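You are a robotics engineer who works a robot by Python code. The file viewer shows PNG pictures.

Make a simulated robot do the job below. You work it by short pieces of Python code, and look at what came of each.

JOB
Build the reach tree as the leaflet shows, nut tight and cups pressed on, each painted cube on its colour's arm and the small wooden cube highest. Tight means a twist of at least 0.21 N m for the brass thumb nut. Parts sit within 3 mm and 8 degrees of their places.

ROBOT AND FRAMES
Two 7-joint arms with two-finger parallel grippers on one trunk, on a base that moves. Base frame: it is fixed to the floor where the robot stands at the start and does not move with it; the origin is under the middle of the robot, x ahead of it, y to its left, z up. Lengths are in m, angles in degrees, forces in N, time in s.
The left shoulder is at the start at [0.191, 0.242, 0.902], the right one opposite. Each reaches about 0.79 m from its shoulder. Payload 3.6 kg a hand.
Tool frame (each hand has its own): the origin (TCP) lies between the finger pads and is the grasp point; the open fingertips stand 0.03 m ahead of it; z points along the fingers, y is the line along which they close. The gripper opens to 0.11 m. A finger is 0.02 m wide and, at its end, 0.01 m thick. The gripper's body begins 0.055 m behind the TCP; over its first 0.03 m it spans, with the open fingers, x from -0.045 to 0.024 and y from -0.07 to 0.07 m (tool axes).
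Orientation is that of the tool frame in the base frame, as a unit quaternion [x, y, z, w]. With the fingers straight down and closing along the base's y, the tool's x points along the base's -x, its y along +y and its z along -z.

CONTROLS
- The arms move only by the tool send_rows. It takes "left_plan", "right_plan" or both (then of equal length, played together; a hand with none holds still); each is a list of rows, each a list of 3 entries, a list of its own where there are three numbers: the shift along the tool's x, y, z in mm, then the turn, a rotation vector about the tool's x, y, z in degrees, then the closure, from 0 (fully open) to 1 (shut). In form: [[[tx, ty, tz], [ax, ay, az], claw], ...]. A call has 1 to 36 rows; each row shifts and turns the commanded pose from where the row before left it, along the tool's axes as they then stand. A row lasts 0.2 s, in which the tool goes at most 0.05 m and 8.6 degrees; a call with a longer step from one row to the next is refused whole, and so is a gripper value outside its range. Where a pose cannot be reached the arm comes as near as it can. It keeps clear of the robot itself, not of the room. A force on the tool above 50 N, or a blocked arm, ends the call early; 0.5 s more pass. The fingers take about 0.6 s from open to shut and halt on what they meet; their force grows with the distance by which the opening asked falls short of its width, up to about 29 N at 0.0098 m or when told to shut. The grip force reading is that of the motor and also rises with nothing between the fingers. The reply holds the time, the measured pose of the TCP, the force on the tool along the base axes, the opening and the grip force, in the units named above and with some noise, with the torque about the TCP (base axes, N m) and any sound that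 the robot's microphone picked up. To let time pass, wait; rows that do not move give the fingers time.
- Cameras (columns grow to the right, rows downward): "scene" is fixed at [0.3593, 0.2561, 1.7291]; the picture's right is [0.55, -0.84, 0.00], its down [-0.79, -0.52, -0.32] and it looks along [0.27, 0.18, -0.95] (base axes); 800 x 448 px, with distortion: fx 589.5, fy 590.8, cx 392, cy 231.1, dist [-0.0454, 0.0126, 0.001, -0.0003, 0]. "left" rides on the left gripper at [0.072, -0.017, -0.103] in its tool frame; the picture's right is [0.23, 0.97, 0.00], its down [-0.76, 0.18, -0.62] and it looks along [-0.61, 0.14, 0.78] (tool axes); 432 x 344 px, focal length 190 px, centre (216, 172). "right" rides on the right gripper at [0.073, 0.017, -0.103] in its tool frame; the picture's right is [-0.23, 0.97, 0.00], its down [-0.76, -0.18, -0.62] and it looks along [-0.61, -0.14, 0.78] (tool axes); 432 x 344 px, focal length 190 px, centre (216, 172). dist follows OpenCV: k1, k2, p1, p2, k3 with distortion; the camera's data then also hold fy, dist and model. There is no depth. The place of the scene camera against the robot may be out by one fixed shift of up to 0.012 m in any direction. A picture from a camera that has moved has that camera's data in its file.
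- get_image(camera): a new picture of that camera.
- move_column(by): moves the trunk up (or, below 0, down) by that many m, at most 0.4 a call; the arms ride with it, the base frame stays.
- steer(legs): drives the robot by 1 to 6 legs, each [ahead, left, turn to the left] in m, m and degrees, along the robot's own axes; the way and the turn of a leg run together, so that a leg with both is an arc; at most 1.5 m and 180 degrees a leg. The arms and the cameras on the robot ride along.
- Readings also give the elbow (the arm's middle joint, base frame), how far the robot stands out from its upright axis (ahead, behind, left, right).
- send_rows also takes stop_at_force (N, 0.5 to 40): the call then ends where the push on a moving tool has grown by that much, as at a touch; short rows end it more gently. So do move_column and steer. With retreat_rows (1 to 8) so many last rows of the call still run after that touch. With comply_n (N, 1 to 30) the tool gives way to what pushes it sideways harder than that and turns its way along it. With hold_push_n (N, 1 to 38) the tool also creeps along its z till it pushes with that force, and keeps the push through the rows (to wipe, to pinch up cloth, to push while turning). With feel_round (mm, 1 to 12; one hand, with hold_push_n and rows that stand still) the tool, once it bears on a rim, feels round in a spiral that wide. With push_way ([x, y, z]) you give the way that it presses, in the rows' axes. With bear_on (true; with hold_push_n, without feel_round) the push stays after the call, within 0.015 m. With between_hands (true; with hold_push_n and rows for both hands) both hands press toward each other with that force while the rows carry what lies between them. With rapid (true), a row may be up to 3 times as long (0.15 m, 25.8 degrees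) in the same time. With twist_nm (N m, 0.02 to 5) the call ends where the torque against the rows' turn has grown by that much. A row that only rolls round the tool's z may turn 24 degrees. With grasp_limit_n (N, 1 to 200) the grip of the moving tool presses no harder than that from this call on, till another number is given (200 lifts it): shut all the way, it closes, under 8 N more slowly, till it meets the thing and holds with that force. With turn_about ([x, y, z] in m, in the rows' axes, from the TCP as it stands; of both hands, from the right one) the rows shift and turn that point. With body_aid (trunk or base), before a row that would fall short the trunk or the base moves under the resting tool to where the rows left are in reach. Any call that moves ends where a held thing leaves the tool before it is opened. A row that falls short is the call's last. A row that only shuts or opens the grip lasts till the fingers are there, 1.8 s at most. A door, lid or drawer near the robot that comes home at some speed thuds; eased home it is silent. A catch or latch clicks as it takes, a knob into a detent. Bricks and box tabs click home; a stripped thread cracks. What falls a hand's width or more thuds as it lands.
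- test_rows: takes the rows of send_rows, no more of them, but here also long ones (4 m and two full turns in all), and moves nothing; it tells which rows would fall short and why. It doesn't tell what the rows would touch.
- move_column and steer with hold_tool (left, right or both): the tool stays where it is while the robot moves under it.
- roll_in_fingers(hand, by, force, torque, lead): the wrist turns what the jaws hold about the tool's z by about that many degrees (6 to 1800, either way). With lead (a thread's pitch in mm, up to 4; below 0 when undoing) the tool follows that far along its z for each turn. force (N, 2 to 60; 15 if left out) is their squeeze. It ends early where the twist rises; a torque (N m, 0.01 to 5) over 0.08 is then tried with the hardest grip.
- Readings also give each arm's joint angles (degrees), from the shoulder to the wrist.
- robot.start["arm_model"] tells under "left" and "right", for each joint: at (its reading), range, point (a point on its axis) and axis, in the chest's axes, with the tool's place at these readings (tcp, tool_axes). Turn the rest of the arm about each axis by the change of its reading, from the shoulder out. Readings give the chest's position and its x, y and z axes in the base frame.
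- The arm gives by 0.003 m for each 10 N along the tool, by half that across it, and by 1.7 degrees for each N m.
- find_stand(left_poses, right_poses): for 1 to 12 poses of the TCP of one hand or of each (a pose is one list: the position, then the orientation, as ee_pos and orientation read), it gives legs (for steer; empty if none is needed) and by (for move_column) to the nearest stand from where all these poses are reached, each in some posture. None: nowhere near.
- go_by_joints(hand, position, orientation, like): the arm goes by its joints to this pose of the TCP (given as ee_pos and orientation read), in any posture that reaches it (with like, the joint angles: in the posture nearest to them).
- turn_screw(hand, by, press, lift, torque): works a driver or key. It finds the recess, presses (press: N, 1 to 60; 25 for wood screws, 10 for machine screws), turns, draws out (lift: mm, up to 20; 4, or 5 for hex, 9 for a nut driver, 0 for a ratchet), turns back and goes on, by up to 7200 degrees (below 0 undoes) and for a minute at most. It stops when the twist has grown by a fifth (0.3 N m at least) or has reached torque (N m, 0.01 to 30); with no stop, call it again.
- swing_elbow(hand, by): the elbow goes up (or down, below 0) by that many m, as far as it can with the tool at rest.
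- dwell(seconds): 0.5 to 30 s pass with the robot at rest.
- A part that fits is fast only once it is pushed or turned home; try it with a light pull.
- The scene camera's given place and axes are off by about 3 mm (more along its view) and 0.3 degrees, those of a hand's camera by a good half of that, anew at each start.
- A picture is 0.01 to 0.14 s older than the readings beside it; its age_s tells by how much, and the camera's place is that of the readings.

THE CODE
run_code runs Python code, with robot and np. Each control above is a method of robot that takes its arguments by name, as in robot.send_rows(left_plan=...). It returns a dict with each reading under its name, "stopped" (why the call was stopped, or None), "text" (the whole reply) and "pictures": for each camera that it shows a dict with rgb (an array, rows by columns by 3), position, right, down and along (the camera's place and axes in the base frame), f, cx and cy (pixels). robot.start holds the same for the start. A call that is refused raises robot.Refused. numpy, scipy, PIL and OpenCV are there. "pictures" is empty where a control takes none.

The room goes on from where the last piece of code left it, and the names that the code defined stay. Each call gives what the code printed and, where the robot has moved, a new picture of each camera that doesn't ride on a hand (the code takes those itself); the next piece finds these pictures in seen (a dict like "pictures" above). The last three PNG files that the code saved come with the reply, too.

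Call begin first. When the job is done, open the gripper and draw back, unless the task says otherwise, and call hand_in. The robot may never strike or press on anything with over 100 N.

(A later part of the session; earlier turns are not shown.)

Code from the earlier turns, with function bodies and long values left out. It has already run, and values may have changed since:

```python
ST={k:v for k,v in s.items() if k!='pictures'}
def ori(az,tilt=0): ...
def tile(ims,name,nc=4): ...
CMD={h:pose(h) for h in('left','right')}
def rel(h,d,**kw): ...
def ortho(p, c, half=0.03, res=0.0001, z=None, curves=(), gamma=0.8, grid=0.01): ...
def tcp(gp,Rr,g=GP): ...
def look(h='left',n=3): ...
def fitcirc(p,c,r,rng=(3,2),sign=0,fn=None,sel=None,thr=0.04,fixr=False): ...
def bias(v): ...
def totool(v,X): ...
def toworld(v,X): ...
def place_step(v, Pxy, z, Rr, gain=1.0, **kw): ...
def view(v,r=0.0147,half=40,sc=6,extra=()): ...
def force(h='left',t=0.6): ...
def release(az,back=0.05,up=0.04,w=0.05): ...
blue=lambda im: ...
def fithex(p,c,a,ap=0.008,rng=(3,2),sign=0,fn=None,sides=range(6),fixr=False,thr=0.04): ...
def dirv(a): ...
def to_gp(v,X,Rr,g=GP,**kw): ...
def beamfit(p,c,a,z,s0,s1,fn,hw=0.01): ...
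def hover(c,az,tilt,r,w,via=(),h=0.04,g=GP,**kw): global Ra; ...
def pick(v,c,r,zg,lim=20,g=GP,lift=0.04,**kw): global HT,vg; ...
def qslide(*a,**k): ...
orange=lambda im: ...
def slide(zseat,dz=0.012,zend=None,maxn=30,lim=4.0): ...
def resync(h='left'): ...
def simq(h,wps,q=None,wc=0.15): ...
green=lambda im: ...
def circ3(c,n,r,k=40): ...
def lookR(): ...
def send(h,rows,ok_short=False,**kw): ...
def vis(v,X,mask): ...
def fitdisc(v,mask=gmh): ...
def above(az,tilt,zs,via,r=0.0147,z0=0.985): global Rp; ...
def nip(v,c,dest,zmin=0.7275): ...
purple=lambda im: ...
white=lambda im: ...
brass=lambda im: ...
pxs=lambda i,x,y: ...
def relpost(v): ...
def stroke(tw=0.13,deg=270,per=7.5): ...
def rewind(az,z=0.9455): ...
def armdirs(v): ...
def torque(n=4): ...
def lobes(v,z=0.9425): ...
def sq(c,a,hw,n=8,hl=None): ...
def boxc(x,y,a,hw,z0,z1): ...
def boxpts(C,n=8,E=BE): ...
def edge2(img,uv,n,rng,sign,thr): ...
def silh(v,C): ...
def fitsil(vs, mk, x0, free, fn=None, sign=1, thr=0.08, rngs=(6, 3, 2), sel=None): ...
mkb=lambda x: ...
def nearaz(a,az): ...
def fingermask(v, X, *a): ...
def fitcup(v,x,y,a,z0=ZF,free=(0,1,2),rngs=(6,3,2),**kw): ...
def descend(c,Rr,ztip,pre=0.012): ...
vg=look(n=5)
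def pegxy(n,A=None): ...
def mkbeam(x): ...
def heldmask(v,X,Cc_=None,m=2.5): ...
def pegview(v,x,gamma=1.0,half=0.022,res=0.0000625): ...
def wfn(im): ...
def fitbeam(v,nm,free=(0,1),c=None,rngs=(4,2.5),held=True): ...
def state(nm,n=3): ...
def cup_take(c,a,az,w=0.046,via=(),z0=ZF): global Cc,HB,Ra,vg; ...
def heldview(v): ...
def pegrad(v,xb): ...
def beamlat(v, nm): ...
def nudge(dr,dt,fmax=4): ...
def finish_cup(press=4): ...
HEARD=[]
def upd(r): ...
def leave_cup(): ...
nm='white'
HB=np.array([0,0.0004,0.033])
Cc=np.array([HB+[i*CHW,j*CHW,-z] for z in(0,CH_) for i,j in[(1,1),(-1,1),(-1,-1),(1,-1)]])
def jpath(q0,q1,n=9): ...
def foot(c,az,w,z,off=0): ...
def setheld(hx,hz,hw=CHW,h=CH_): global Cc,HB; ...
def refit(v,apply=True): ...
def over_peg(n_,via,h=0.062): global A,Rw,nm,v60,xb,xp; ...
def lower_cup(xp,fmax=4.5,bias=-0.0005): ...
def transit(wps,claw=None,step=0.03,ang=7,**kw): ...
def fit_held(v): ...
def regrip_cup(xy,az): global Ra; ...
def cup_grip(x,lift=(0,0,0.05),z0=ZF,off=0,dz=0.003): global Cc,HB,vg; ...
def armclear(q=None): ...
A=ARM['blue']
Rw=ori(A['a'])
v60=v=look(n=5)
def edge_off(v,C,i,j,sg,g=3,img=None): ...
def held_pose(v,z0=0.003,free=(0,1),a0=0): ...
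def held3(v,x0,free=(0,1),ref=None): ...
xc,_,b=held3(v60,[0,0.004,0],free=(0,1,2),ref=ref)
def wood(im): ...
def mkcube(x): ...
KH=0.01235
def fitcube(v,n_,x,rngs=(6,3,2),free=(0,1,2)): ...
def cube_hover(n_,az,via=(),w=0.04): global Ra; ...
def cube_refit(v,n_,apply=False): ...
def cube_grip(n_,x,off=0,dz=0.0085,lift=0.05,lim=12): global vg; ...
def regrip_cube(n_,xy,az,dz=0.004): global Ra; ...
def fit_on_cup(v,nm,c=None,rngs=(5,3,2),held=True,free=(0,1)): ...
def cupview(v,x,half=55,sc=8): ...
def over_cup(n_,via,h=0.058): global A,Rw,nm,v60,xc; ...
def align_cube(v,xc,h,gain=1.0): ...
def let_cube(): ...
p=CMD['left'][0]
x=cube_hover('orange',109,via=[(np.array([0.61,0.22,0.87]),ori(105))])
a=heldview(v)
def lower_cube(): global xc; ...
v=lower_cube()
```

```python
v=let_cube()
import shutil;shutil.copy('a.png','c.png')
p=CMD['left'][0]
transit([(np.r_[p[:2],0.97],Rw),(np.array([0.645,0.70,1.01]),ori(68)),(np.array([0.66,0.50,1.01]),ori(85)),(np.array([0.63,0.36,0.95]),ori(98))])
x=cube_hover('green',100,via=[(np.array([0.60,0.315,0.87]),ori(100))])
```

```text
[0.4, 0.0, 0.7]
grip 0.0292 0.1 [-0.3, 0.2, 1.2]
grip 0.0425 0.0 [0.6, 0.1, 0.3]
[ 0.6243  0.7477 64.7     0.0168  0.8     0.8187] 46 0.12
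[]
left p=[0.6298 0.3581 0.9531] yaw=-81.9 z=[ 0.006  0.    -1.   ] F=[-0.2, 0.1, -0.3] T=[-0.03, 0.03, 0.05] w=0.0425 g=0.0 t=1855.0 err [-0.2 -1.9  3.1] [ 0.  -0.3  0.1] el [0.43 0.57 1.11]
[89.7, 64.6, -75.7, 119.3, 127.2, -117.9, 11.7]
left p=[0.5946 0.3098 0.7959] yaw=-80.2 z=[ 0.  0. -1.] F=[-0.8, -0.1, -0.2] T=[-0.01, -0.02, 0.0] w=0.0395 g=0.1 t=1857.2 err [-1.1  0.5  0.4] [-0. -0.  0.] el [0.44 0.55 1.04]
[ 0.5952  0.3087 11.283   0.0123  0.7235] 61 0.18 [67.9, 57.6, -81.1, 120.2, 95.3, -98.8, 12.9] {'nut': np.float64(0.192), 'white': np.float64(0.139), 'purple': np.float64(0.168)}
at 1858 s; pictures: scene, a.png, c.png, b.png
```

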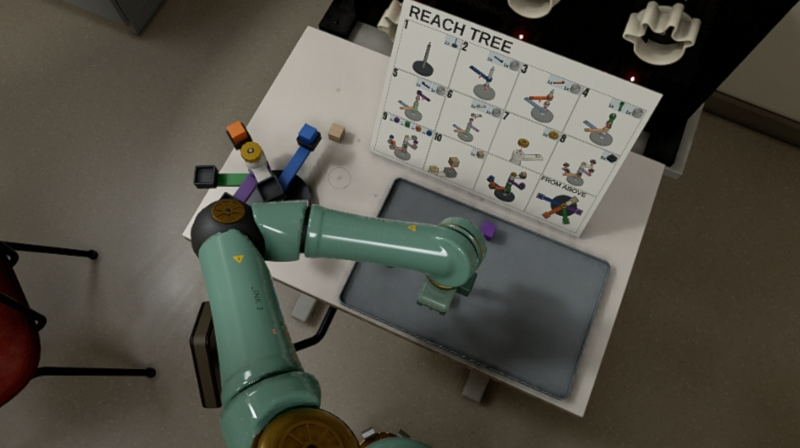

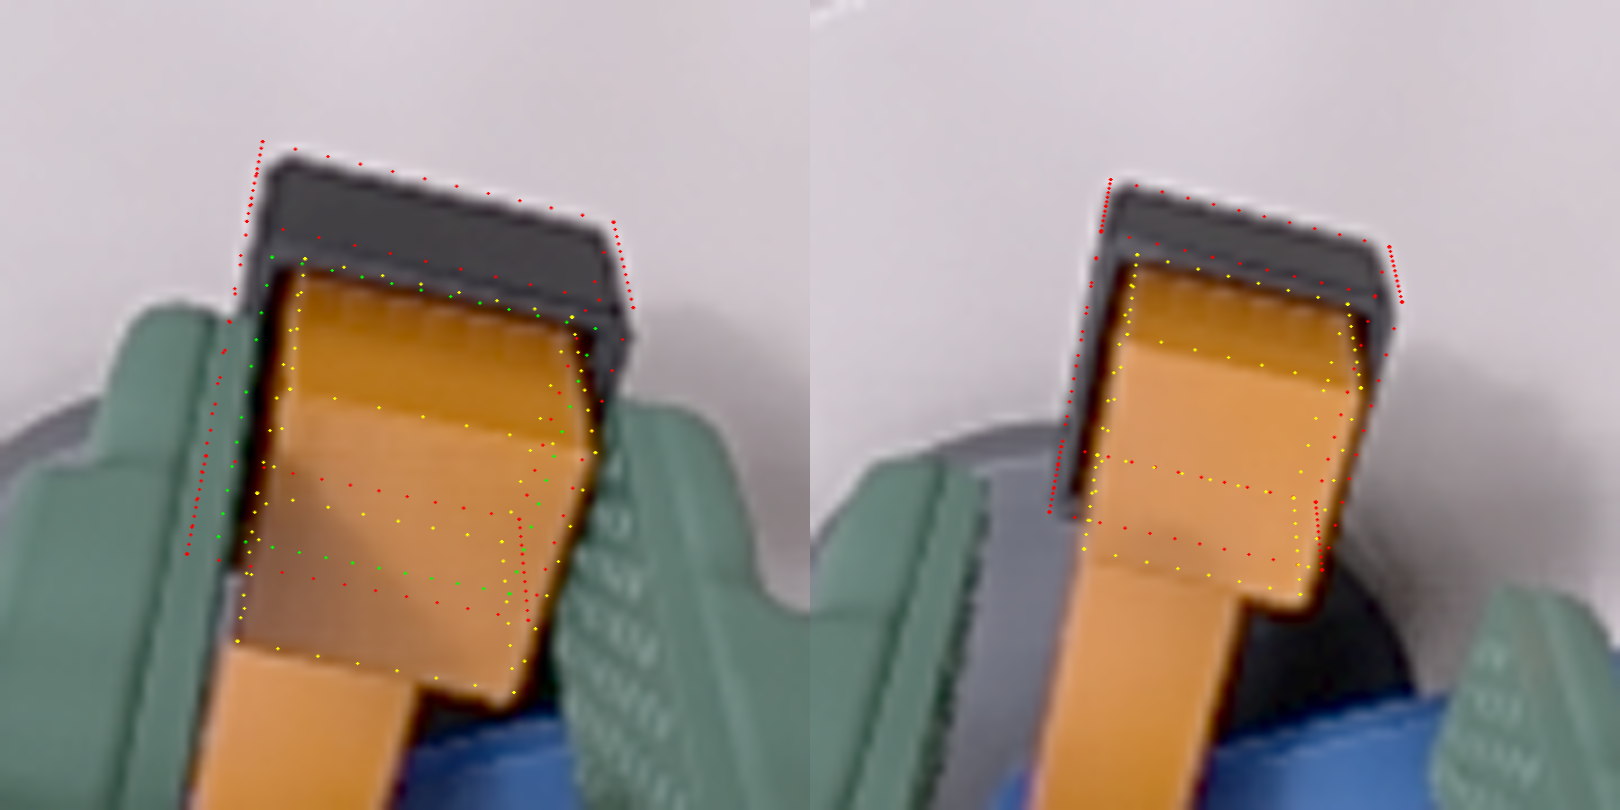

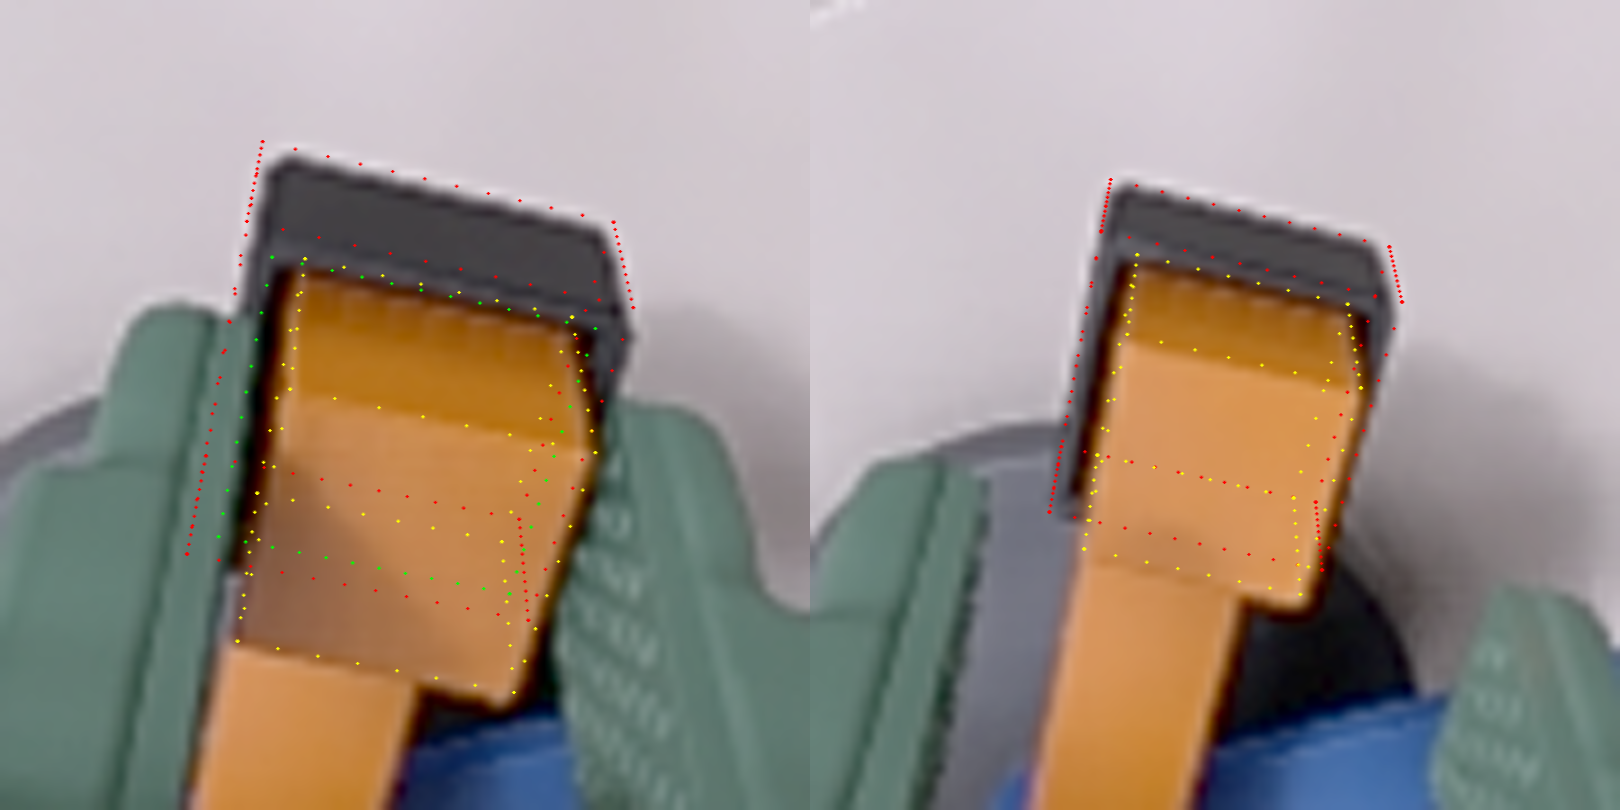

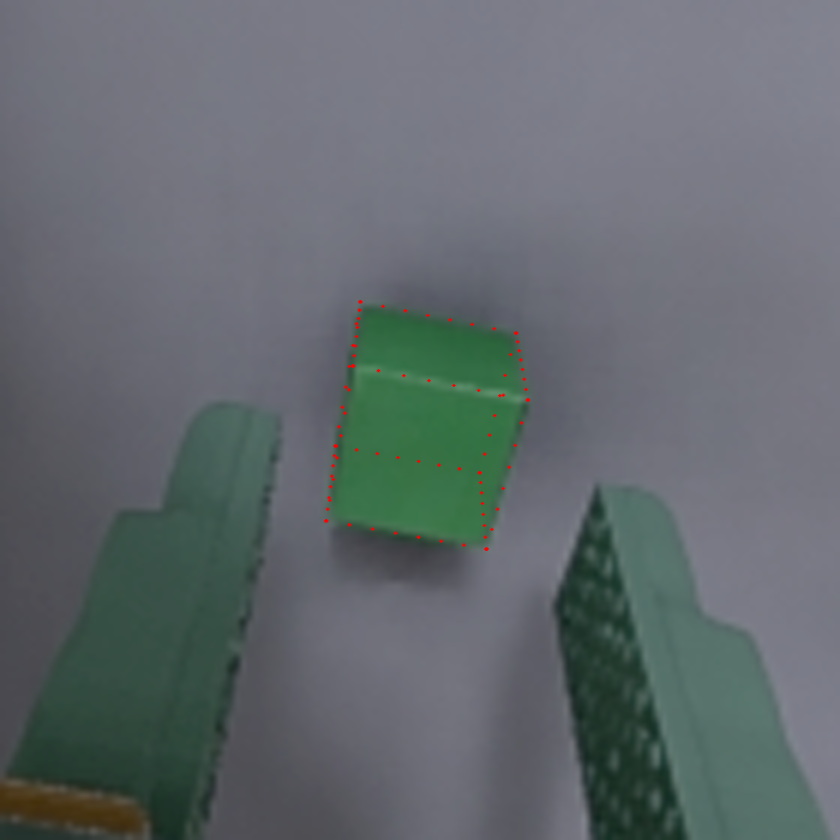

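```python
v=cube_grip('green',x,dz=0.005)
a=heldview(v);print(armclear())
transit([(np.array([0.61,0.33,0.90]),ori(105)),(np.array([0.62,0.42,0.98]),ori(115))],step=0.018,ang=4)
v=look(n=4);cube_refit(v,'green');tile([a,heldview(v)],'a.png',2)
```

```text
pre [0.5968 0.3088 0.7419]
at [0.5951 0.3079 0.7283] [ 0.4 -0.2 -0.9]
[ 0.596   0.3094 11.6553  0.0123  0.7235] 73 0.21
grip 0.0243 10.9 [-0.1, 0.3, 0.7]
HB [0.0013 0.0004 0.035 ]
held: as dx 0.29 (29, 0.23)  as dz 0.62 (28, 0.11) 0.0242 10.2
held: as dx 0.15 (29, 0.18)  as dz 0.55 (28, 0.21) 0.0242 10.4
held: as dx 0.15 (29, 0.18)  as dz 0.55 (28, 0.21) 0.0242 10.4
{'nut': np.float64(0.192), 'white': np.float64(0.141), 'purple': np.float64(0.171)}
left p=[0.6207 0.4185 0.9803] yaw=-65.3 z=[-0.003 -0.001 -1.   ] F=[-0.6, 0.1, 0.4] T=[0.05, -0.02, 0.0] w=0.0242 g=10.5 t=1870.6 err [ 0.7 -1.5  0.3] [-0.   0.2 -0.3] el [0.39 0.6  1.13]
[92.9, 73.6, -74.4, 117.5, 133.4, -121.4, 20.1]
held: as dx 0.03 (29, 0.24)  as dz 0.35 (28, 0.23) 0.0242 10.0
at 1871 s; pictures: scene, a.png
```

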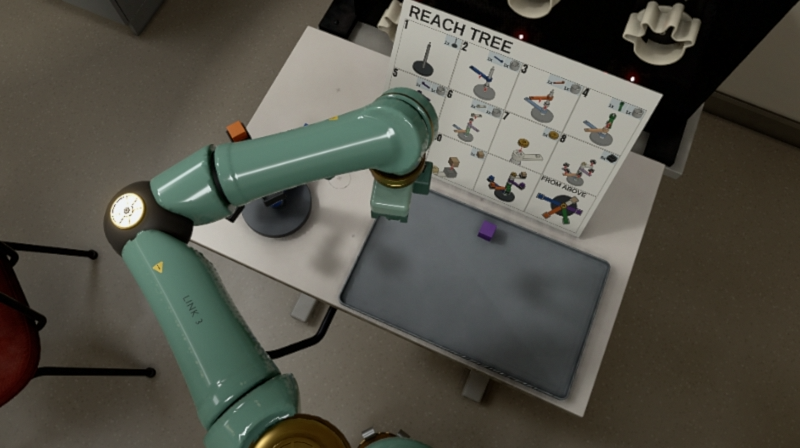

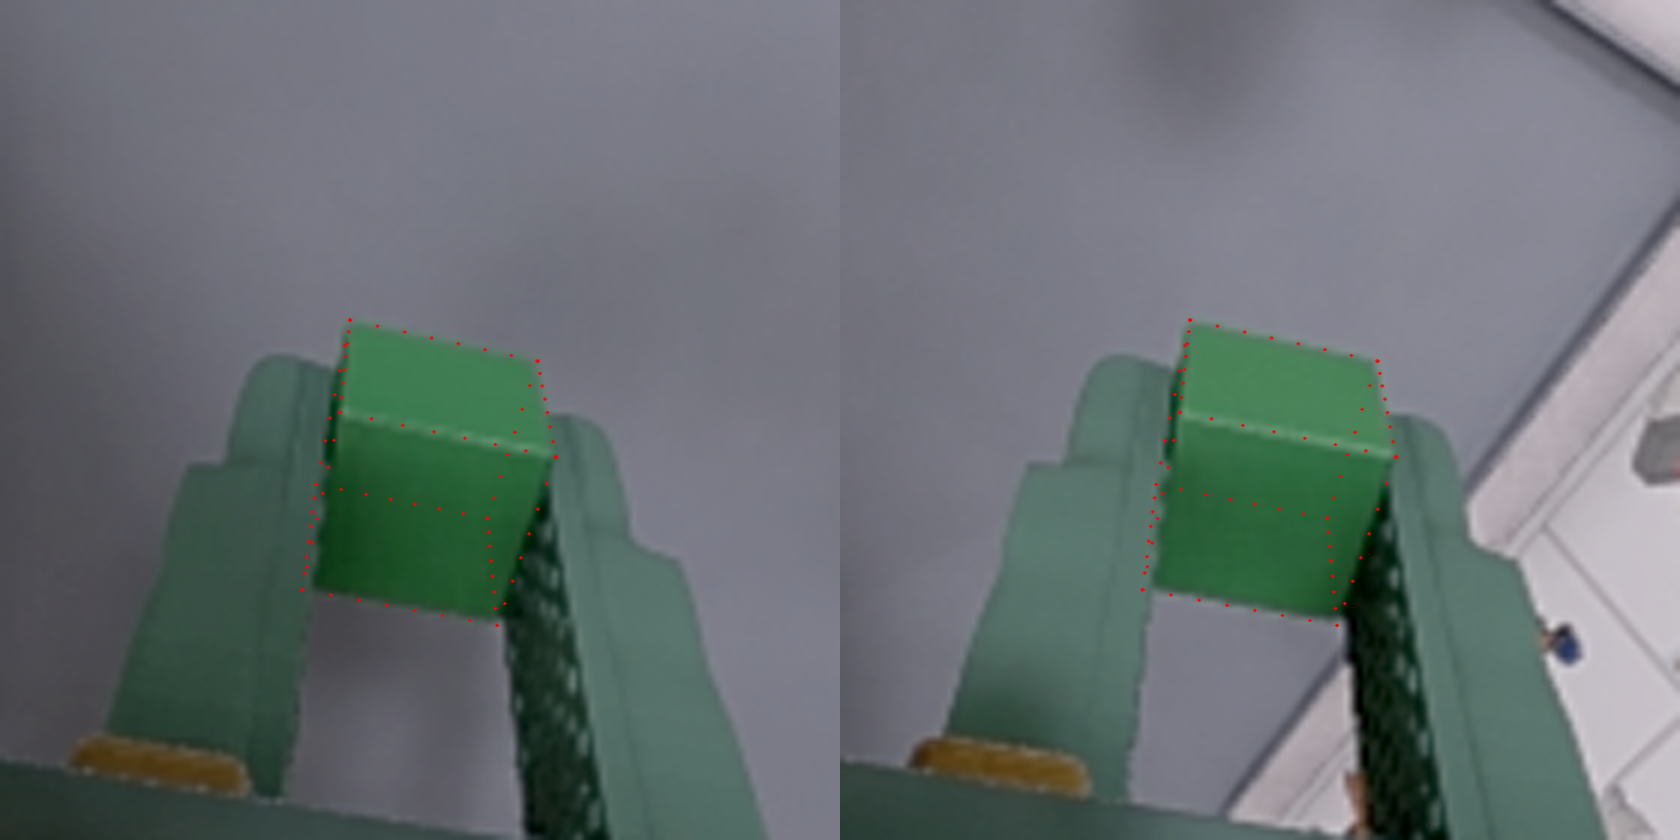

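```python
over_cup('green',[(np.array([0.60,0.53,1.025]),ori(122)),(np.array([0.535,0.69,1.02]),ori(124)),(np.array([0.524,0.727,0.99]),ori(124))])
```

```text
left p=[0.5267 0.7257 0.9316] yaw=-56.2 z=[ 0.001 -0.003 -1.   ] F=[0.3, 0.4, -0.4] T=[-0.01, -0.02, 0.01] w=0.0242 g=10.6 t=1877.1 err [ 1.3 -0.1  0.6] [-0.2 -0.  -0.2] el [0.26 0.62 1.14]
[0.5256 0.7275 0.897 ] [92.3, 99.5, -84.8, 82.9, 125.0, -104.6, -39.9] {'nut': np.float64(0.2), 'white': np.float64(0.22), 'purple': np.float64(0.224)}
held: as dx 0.73 (29, 0.14)  as dz 1.68 (28, 0.11) 0.0242 10.8
[  0.5247   0.7275 124.       0.0168   0.838    0.8567] 38 0.13 [-0.2033  0.2798] (array([  0.5248,   0.7275, 124.4546,   0.0168,   0.838 ,   0.8567]), 38, 0.12)
at 1878 s; pictures: scene, a.png
```

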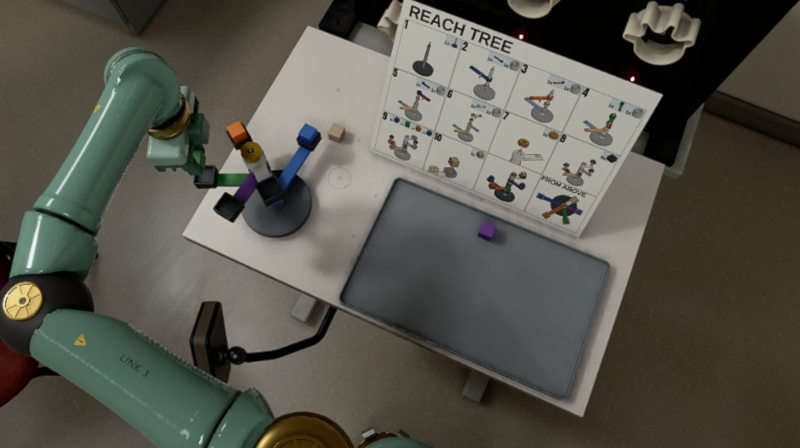

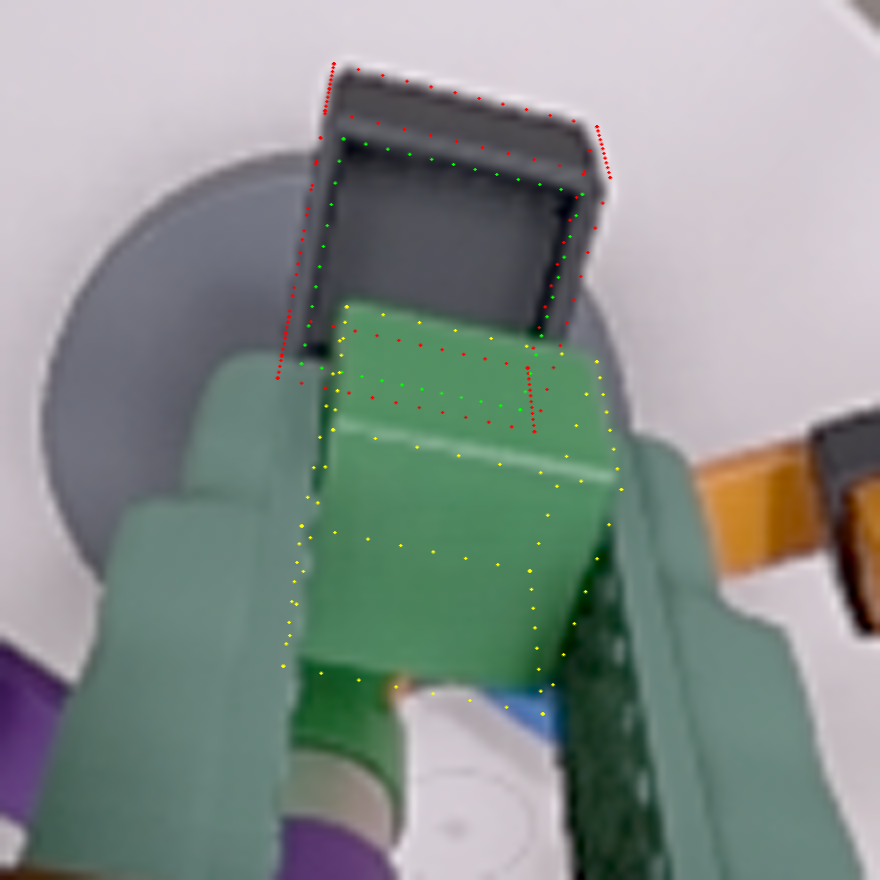

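```python
setheld(HB[0],HB[2]+0.0015,KH,2*KH);cube_refit(v60,'green')
v=lower_cube()
```

```text
held: as dx 0.08 (28, 0.14)  as dz 0.18 (28, 0.11) 0.0242 10.8
above rim 7.1 rad -0.9 tan 0.1 35 0.11 F [0.0, 0.1, -0.1] 
held: as dx 0.18 (27, 0.17)  as dz 0.46 (26, 0.14) 0.0242 10.3
above rim 2.4 rad 0.7 tan 0.0 32 0.13 F [-0.3, -0.2, 0.5] 
above rim -4.2 rad 0.8 tan -0.1 31 0.1 F [0.4, 0.0, -0.1] 
[ 0.3 -0.4 -0.6]
at 1884 s; pictures: scene, a.png
```

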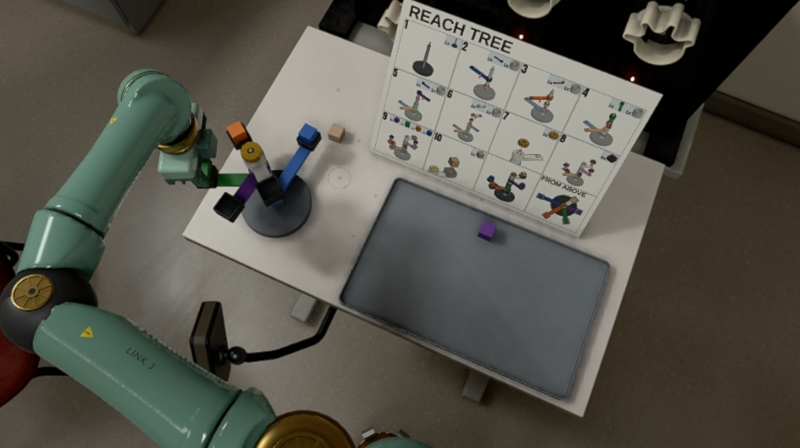

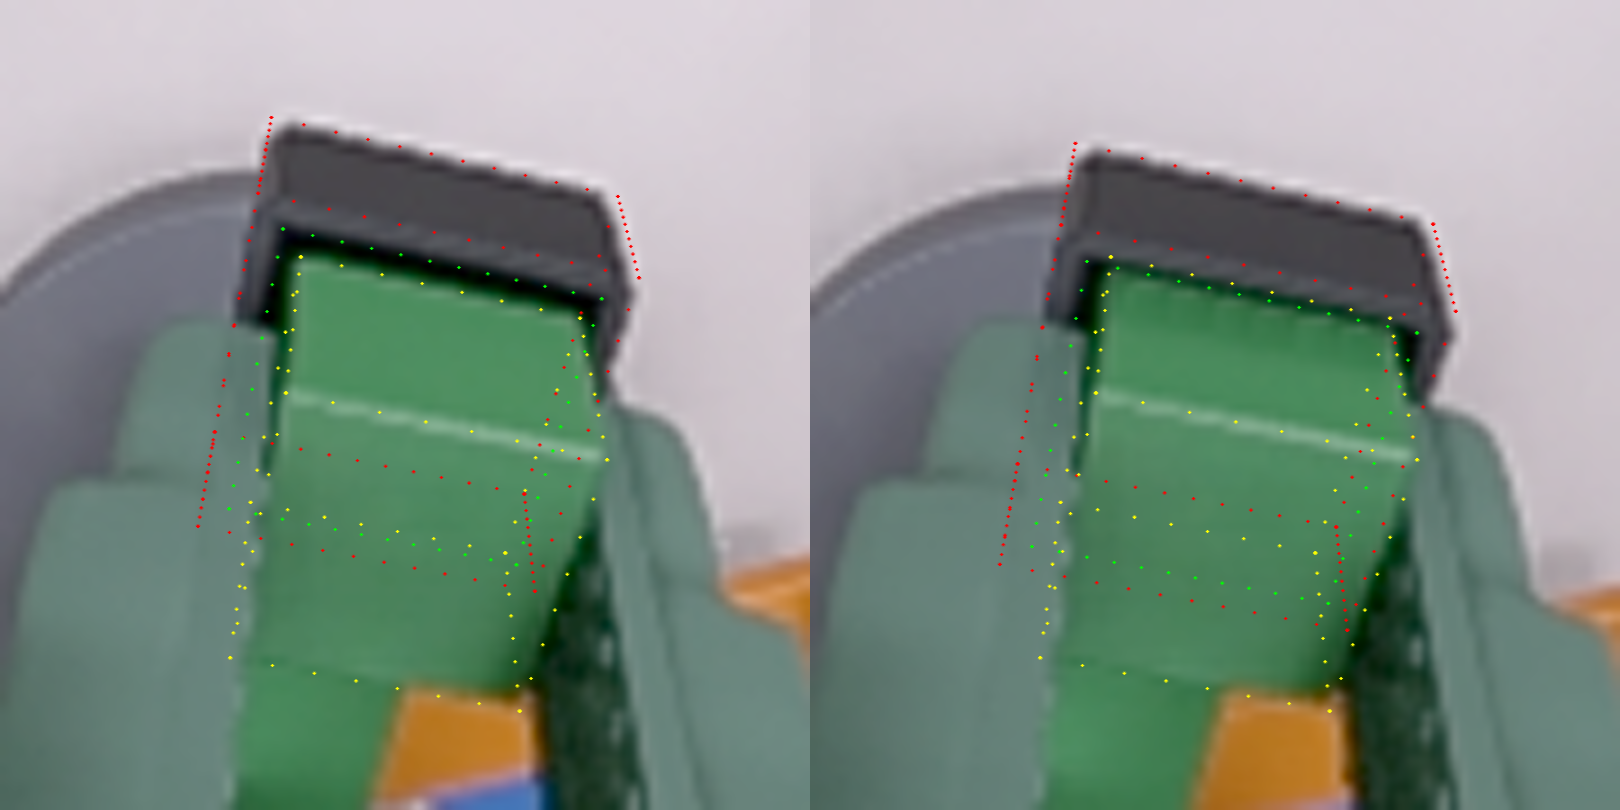

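```python
rel('left',-0.0005*dirv(A['a'])+[0,0,-0.0012],quiet=True,step=0.0006,stop_at_force=2)
v=let_cube()
p=CMD['left'][0]
transit([(np.r_[p[:2],1.015],ori(124)),(np.array([0.58,0.52,1.015]),ori(145)),(np.array([0.68,0.33,0.94]),ori(180))])
x=cube_hover('purple',188,via=[(np.array([0.735,0.30,0.86]),ori(188))])
```

```text
[0.6, 0.2, -0.7]
grip 0.0294 0.1 [0.7, -0.3, 0.4]
grip 0.0425 0.1 [0.0, 0.9, -0.3]
[  0.5249   0.7267 124.       0.0168   0.838    0.8567] 47 0.13
[]
left p=[0.6805 0.3302 0.9374] yaw=0.0 z=[-0.004 -0.002 -1.   ] F=[-0.9, -0.1, 0.0] T=[-0.03, 0.03, -0.01] w=0.0425 g=0.1 t=1896.8 err [ 0.5  0.2 -2.6] [-0.1  0.2  0. ] el [0.48 0.54 1.1 ]
[89.1, 54.1, -75.4, 107.5, 125.2, -119.3, 92.9]
left p=[0.7436 0.2992 0.795 ] yaw=7.9 z=[ 0.004  0.    -1.   ] F=[-0.6, -0.6, 0.8] T=[0.02, -0.01, 0.06] w=0.0399 g=0.0 t=1899.2 err [ 2.1  0.2 -0.5] [ 0.  -0.2 -0. ] el [0.52 0.48 1.02]
[0.742  0.299  8.128  0.0123 0.7235] 62 0.38 [74.3, 38.8, -75.7, 84.1, 101.2, -102.2, 83.4] {'nut': np.float64(0.198), 'white': np.float64(0.139), 'purple': np.float64(0.202)}
at 1900 s; pictures: scene, a.png, b.png
```

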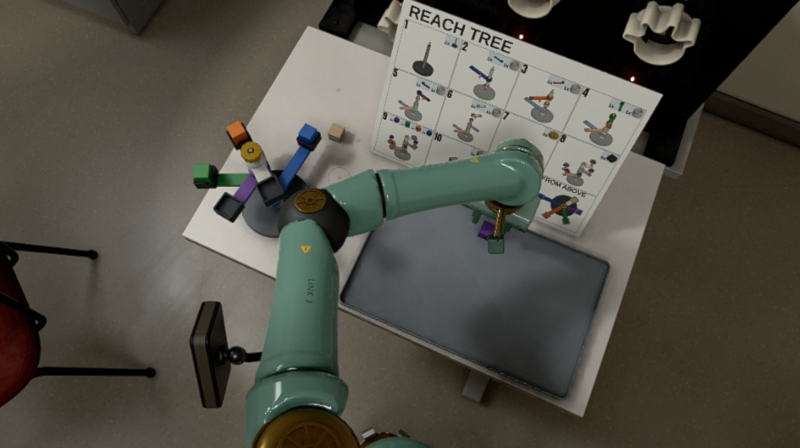

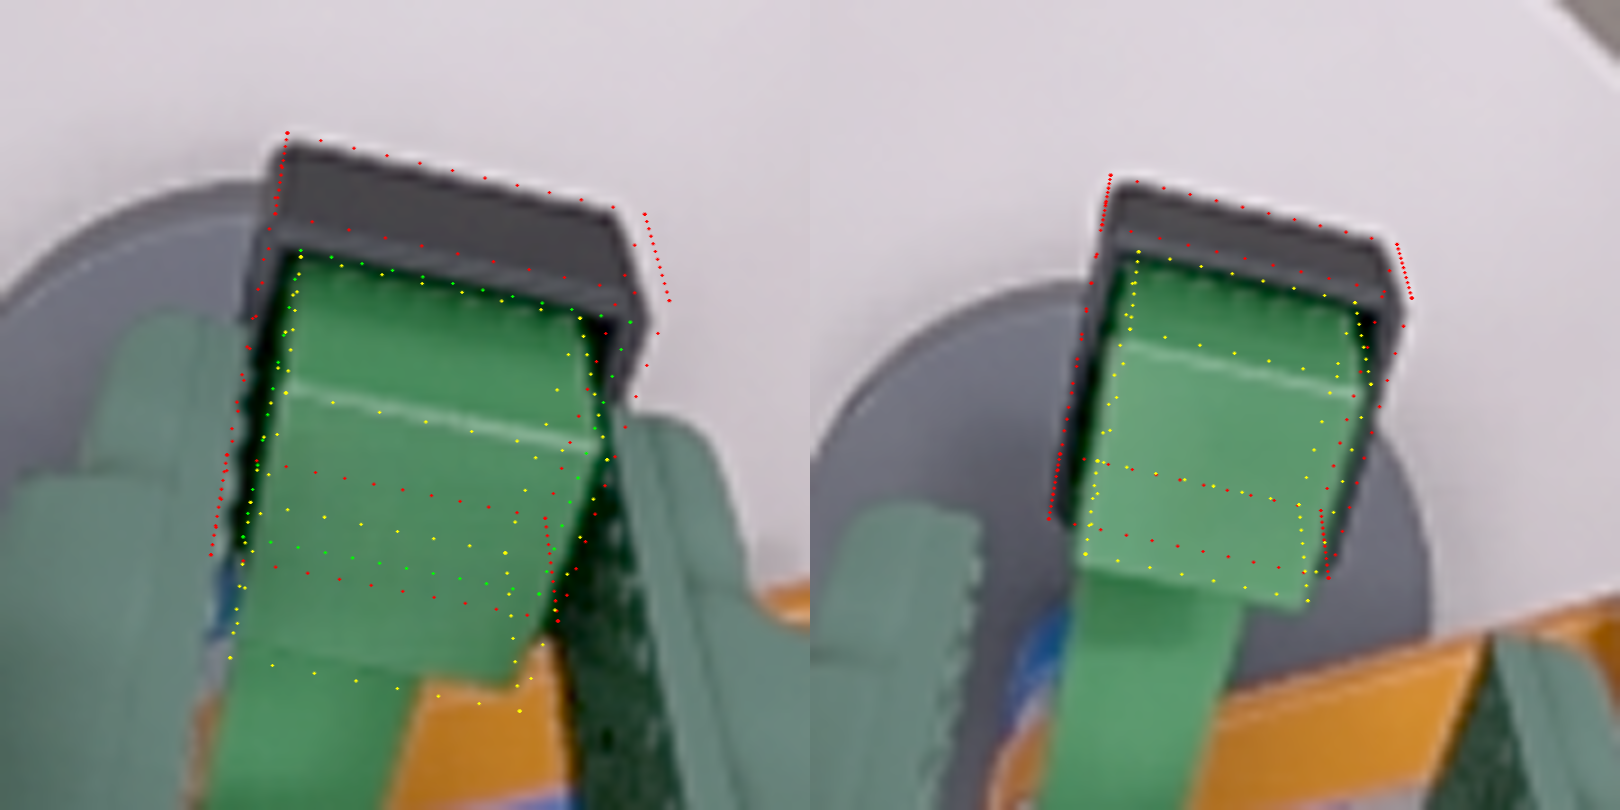

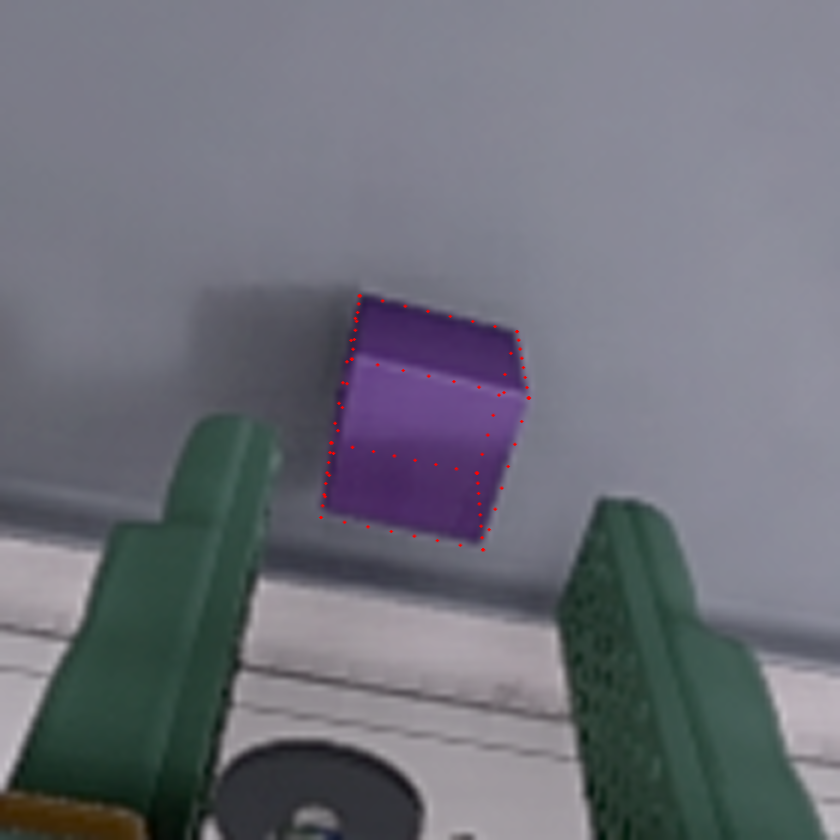

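```python
v=cube_grip('purple',x,dz=0.005)
a=heldview(v);print(armclear())
transit([(np.array([0.70,0.32,0.90]),ori(186)),(np.array([0.62,0.42,0.98]),ori(183))],step=0.018,ang=4)
v=look(n=4);cube_refit(v,'purple');tile([a,heldview(v)],'a.png',2)
```

```text
pre [0.7414 0.2994 0.7422]
at [0.743  0.2988 0.728 ] [-0.6  0.1  0.6]
[0.7425 0.2982 8.0145 0.0123 0.7235] 75 0.39
grip 0.0245 10.3 [-0.6, 0.1, 2.0]
HB [0.0007 0.0004 0.035 ]
held: as dx -0.66 (28, 0.24)  as dz 0.00 (28, 0.76) 0.0244 10.6
held: as dx -0.48 (27, 0.24)  as dz 1.21 (27, 1.19) 0.0244 10.4
held: as dx -0.48 (27, 0.24)  as dz 1.21 (27, 1.19) 0.0244 10.4
{'nut': np.float64(0.198), 'white': np.float64(0.14), 'purple': np.float64(0.203)}
left p=[0.6221 0.4191 0.9801] yaw=3.3 z=[ 0.004  0.006 -1.   ] F=[-0.1, 0.0, -0.9] T=[0.01, 0.01, 0.02] w=0.0244 g=10.9 t=1913.0 err [ 2.1 -0.9  0.1] [ 0.3 -0.2  0.3] el [0.39 0.59 1.13]
[93.0, 73.6, -73.4, 117.6, 134.1, -122.7, 89.5]
held: as dx 0.05 (26, 0.15)  as dz 2.18 (28, 1.06) 0.0244 10.5
at 1913 s; pictures: scene, a.png
```

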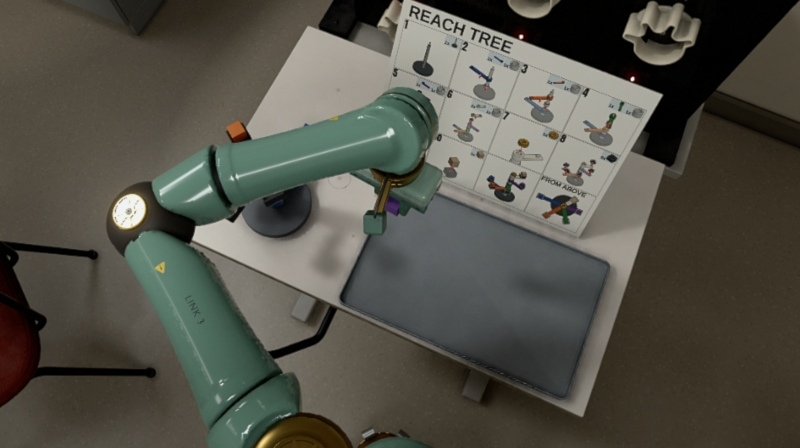

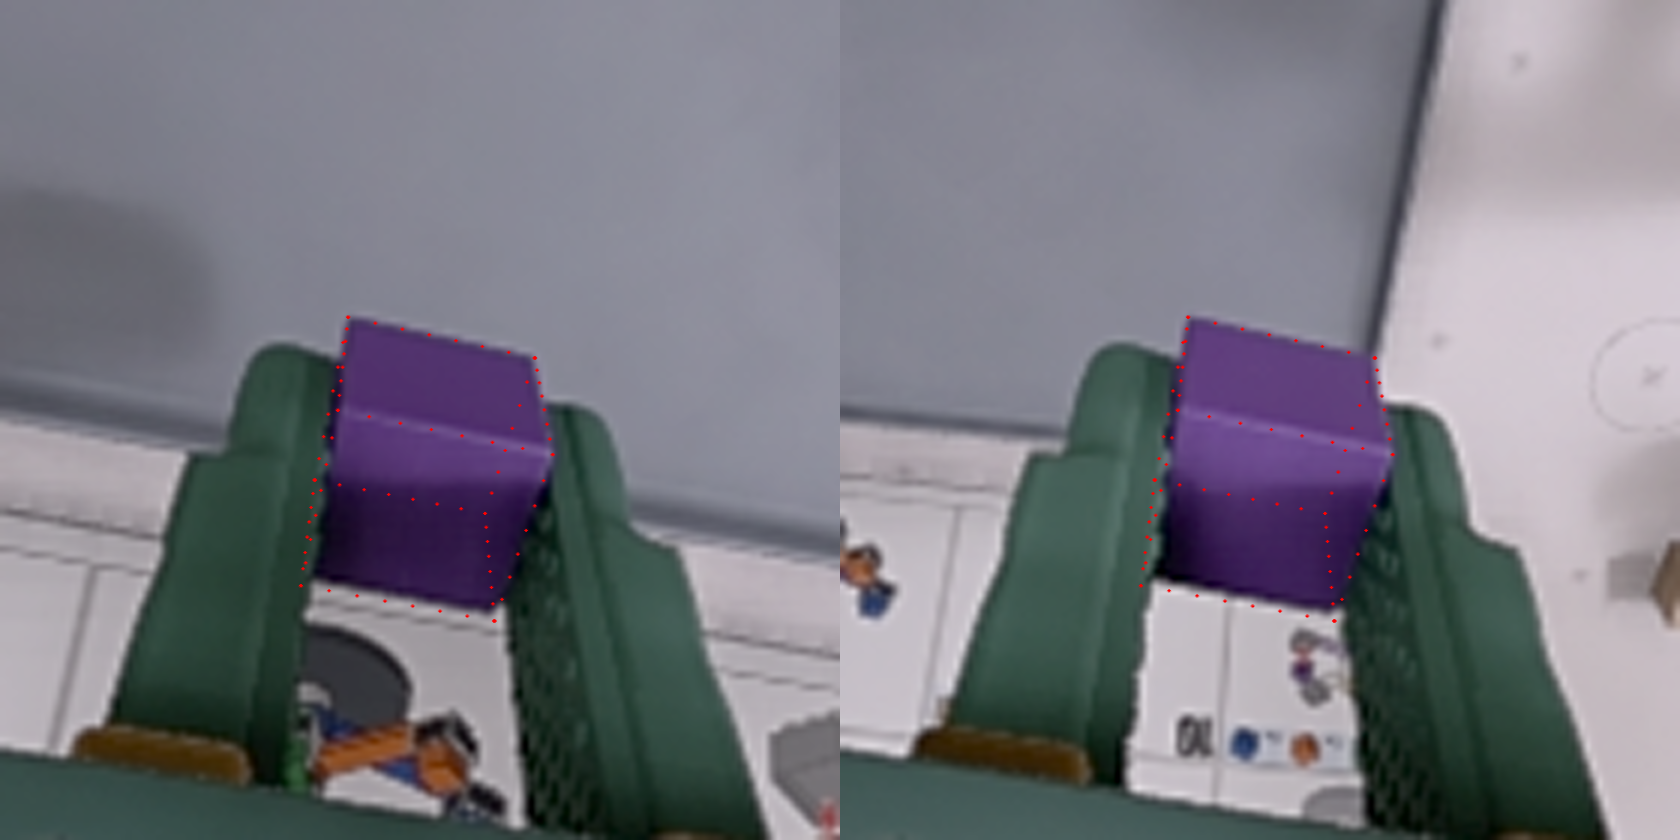

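```python
def cube_refit(v,n_,apply=False):
    kw=dict(sign=0,thr=0.05)
    mk=lambda x:toworld(v,Cc+[x[0],0,x[1]])
    sel=lambda v,X,i,j:fingermask(v,X)&(i//4==j//4)&np.isin(i%4+j%4,[3])
    x,n,m=fitsil(v,mk,[0.,0.],[0],rngs=(4,2),sel=sel,**kw)
    y,n2,m2=fitsil(v,mk,[0.,0.],[1],rngs=(4,2),sel=sel,**kw)
    z,n3,m3=fitsil(v,mk,y,[0,1],rngs=(2.5,2),sel=sel,**kw)
    print('held: as dx %.2f (%d, %.2f)  as dz %.2f (%d, %.2f) both'%(x[0]*1000,n,m,y[1]*1000,n2,m2),np.round(z*1000,2),ST['left_gripper_width'],ST['left_finger_force'])
    if apply and n>10: setheld(HB[0]+x[0],HB[2],KH,2*KH)
    return x[0]
cube_refit(vg,'purple');cube_refit(v,'purple',True)
over_cup('purple',[(np.array([0.55,0.53,1.02]),ori(183)),(np.array([0.498,0.644,1.01]),ori(183))])
```

```text
held: as dx 0.30 (28, 0.28)  as dz 0.91 (28, 0.18) both [-0.76  2.17] 0.0244 10.5
held: as dx 0.30 (28, 0.25)  as dz 0.92 (28, 0.21) both [-0.72  2.11] 0.0244 10.5
left p=[0.4988 0.6447 0.9685] yaw=3.1 z=[ 0.002  0.004 -1.   ] F=[-0.7, -0.8, -0.3] T=[0.01, 0.0, 0.0] w=0.0244 g=10.5 t=1918.1 err [ 0.2  0.7 -0.5] [ 0.2 -0.1  0.1] el [0.21 0.61 1.14]
[0.4987 0.6454 0.9335] [97.7, 108.3, -81.9, 106.9, 130.4, -115.0, 40.1] {'nut': np.float64(0.229), 'white': np.float64(0.223), 'purple': np.float64(0.248)}
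held: as dx 0.23 (28, 0.14)  as dz 0.50 (28, 0.10) both [-0.3   1.01] 0.0244 9.6
[  0.4974   0.6442 183.       0.0168   0.876    0.8947] 40 0.23 [-0.7476 -0.261 ] (array([  0.4974,   0.6442, 181.8012,   0.0168,   0.876 ,   0.8947]), 40, 0.17)
at 1919 s; pictures: scene, a.png
```

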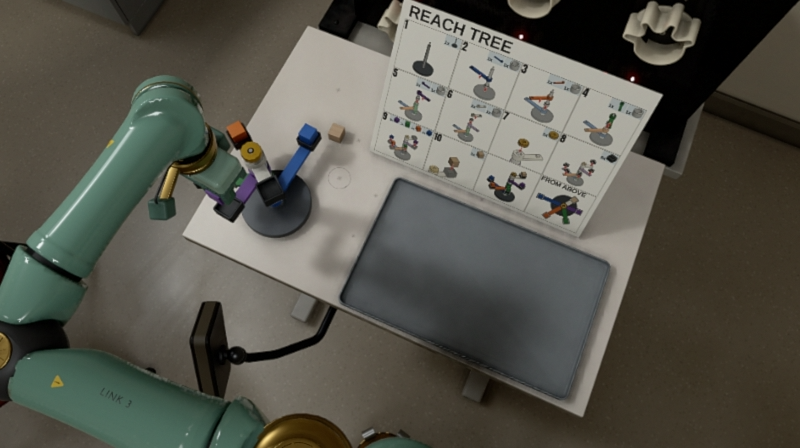

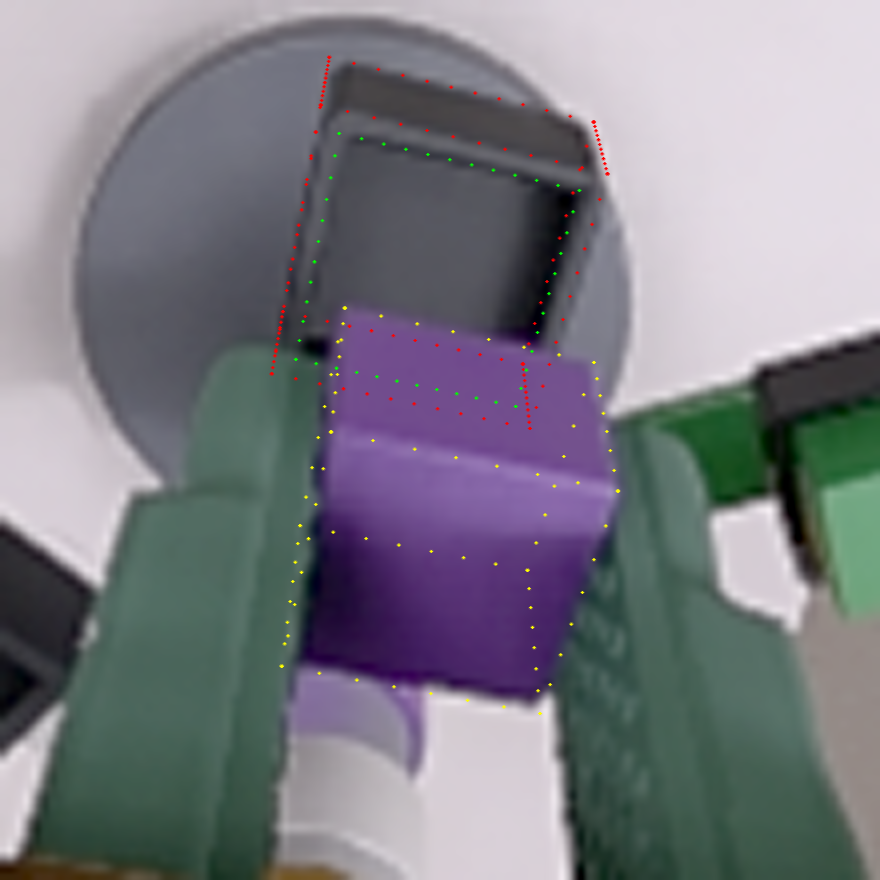

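```python
setheld(HB[0]-0.0002,HB[2]+0.0008,KH,2*KH)
v=lower_cube()
```

```text
above rim 8.6 rad 0.0 tan 0.6 32 0.08 F [-0.2, 0.6, -2.0] 
held: as dx 0.00 (28, 0.07)  as dz 0.00 (28, 0.07) both [ 0.01 -0.02] 0.0244 10.2
above rim 1.6 rad -0.5 tan -0.4 30 0.11 F [-0.3, -0.7, 0.1] 
  >> stopped in row 4 (left hand): the force on the tool changed by as much as was asked;  []
above rim -1.1 rad 0.9 tan -0.5 29 0.08 F [-0.3, -0.4, 0.3] stopped
[-0.4 -1.3 -0.6]
at 1925 s; pictures: scene, a.png
```

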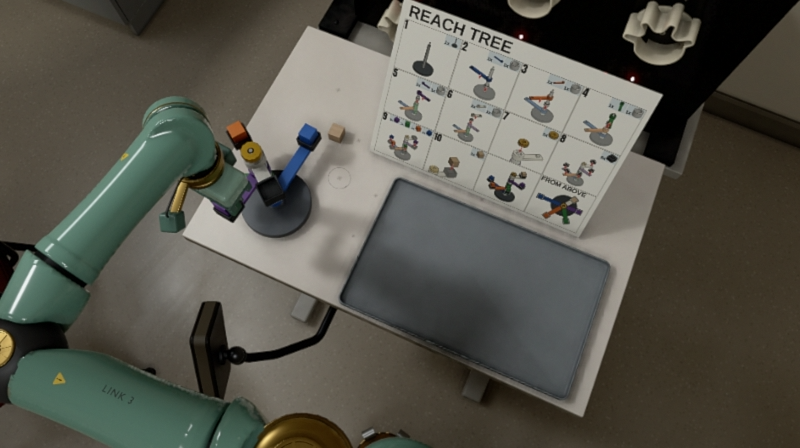

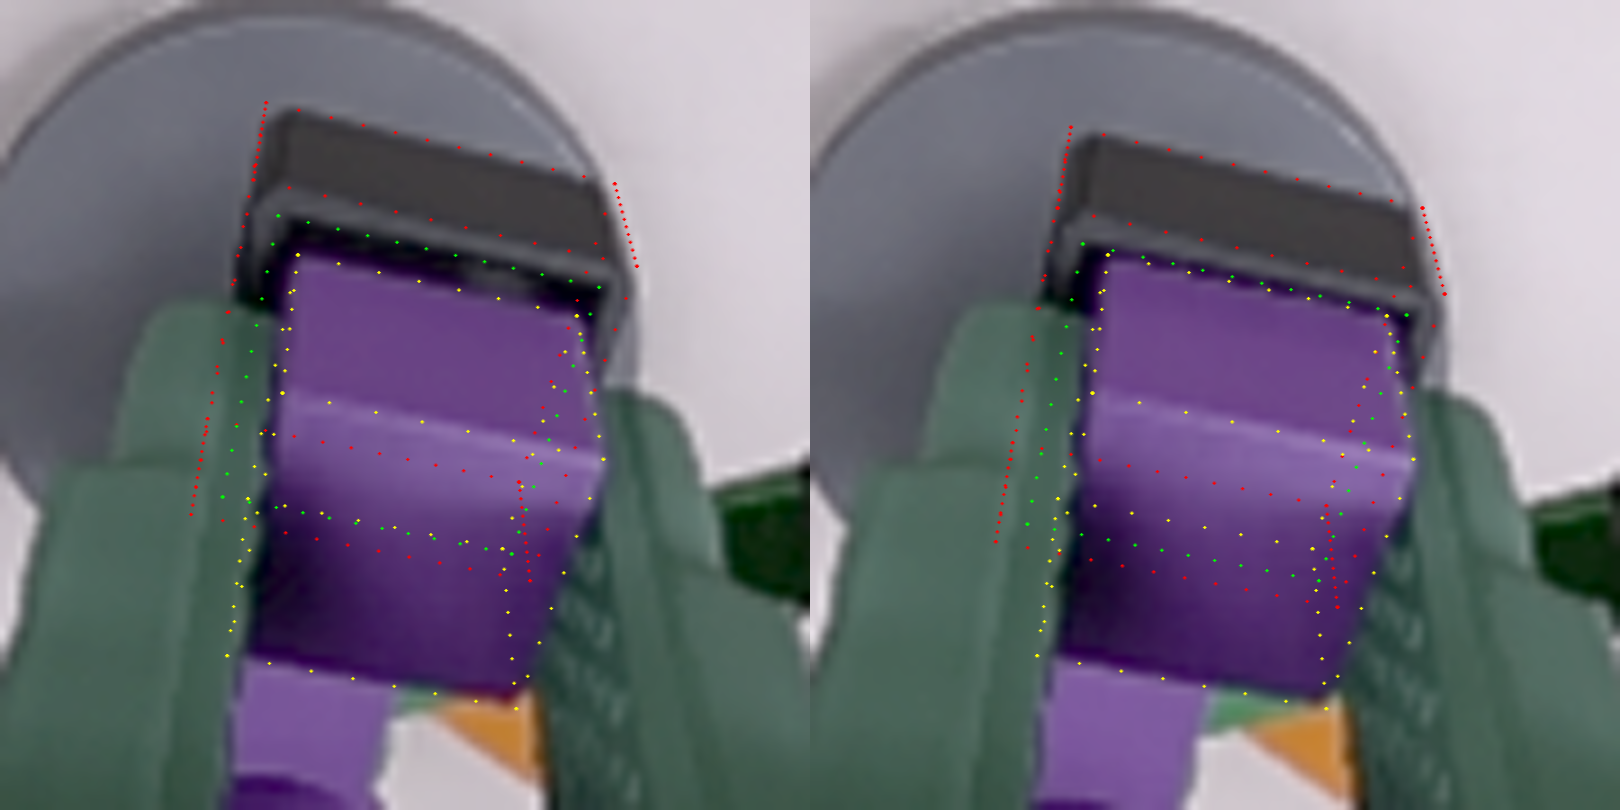

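```python
rel('left',-0.0009*dirv(A['a'])+0.0003*dirv(A['a']+90)+[0,0,0.0005],quiet=True)
v=look(n=3);xc,n,m=fit_on_cup(v,nm,xc,(4,2));a=cupview(v,xc,45,9)
v,xc=align_cube(v,xc,-0.0045,0.5);print(force());tile([a,cupview(v,xc,45,9)],'a.png',2);print(HEARD[5:])
```

```text
above rim -4.7 rad -0.9 tan 0.3 30 0.07 F [-0.4, 0.2, -0.4] 
[1.  0.7 0.2]
[]
at 1928 s; pictures: scene, a.png
```

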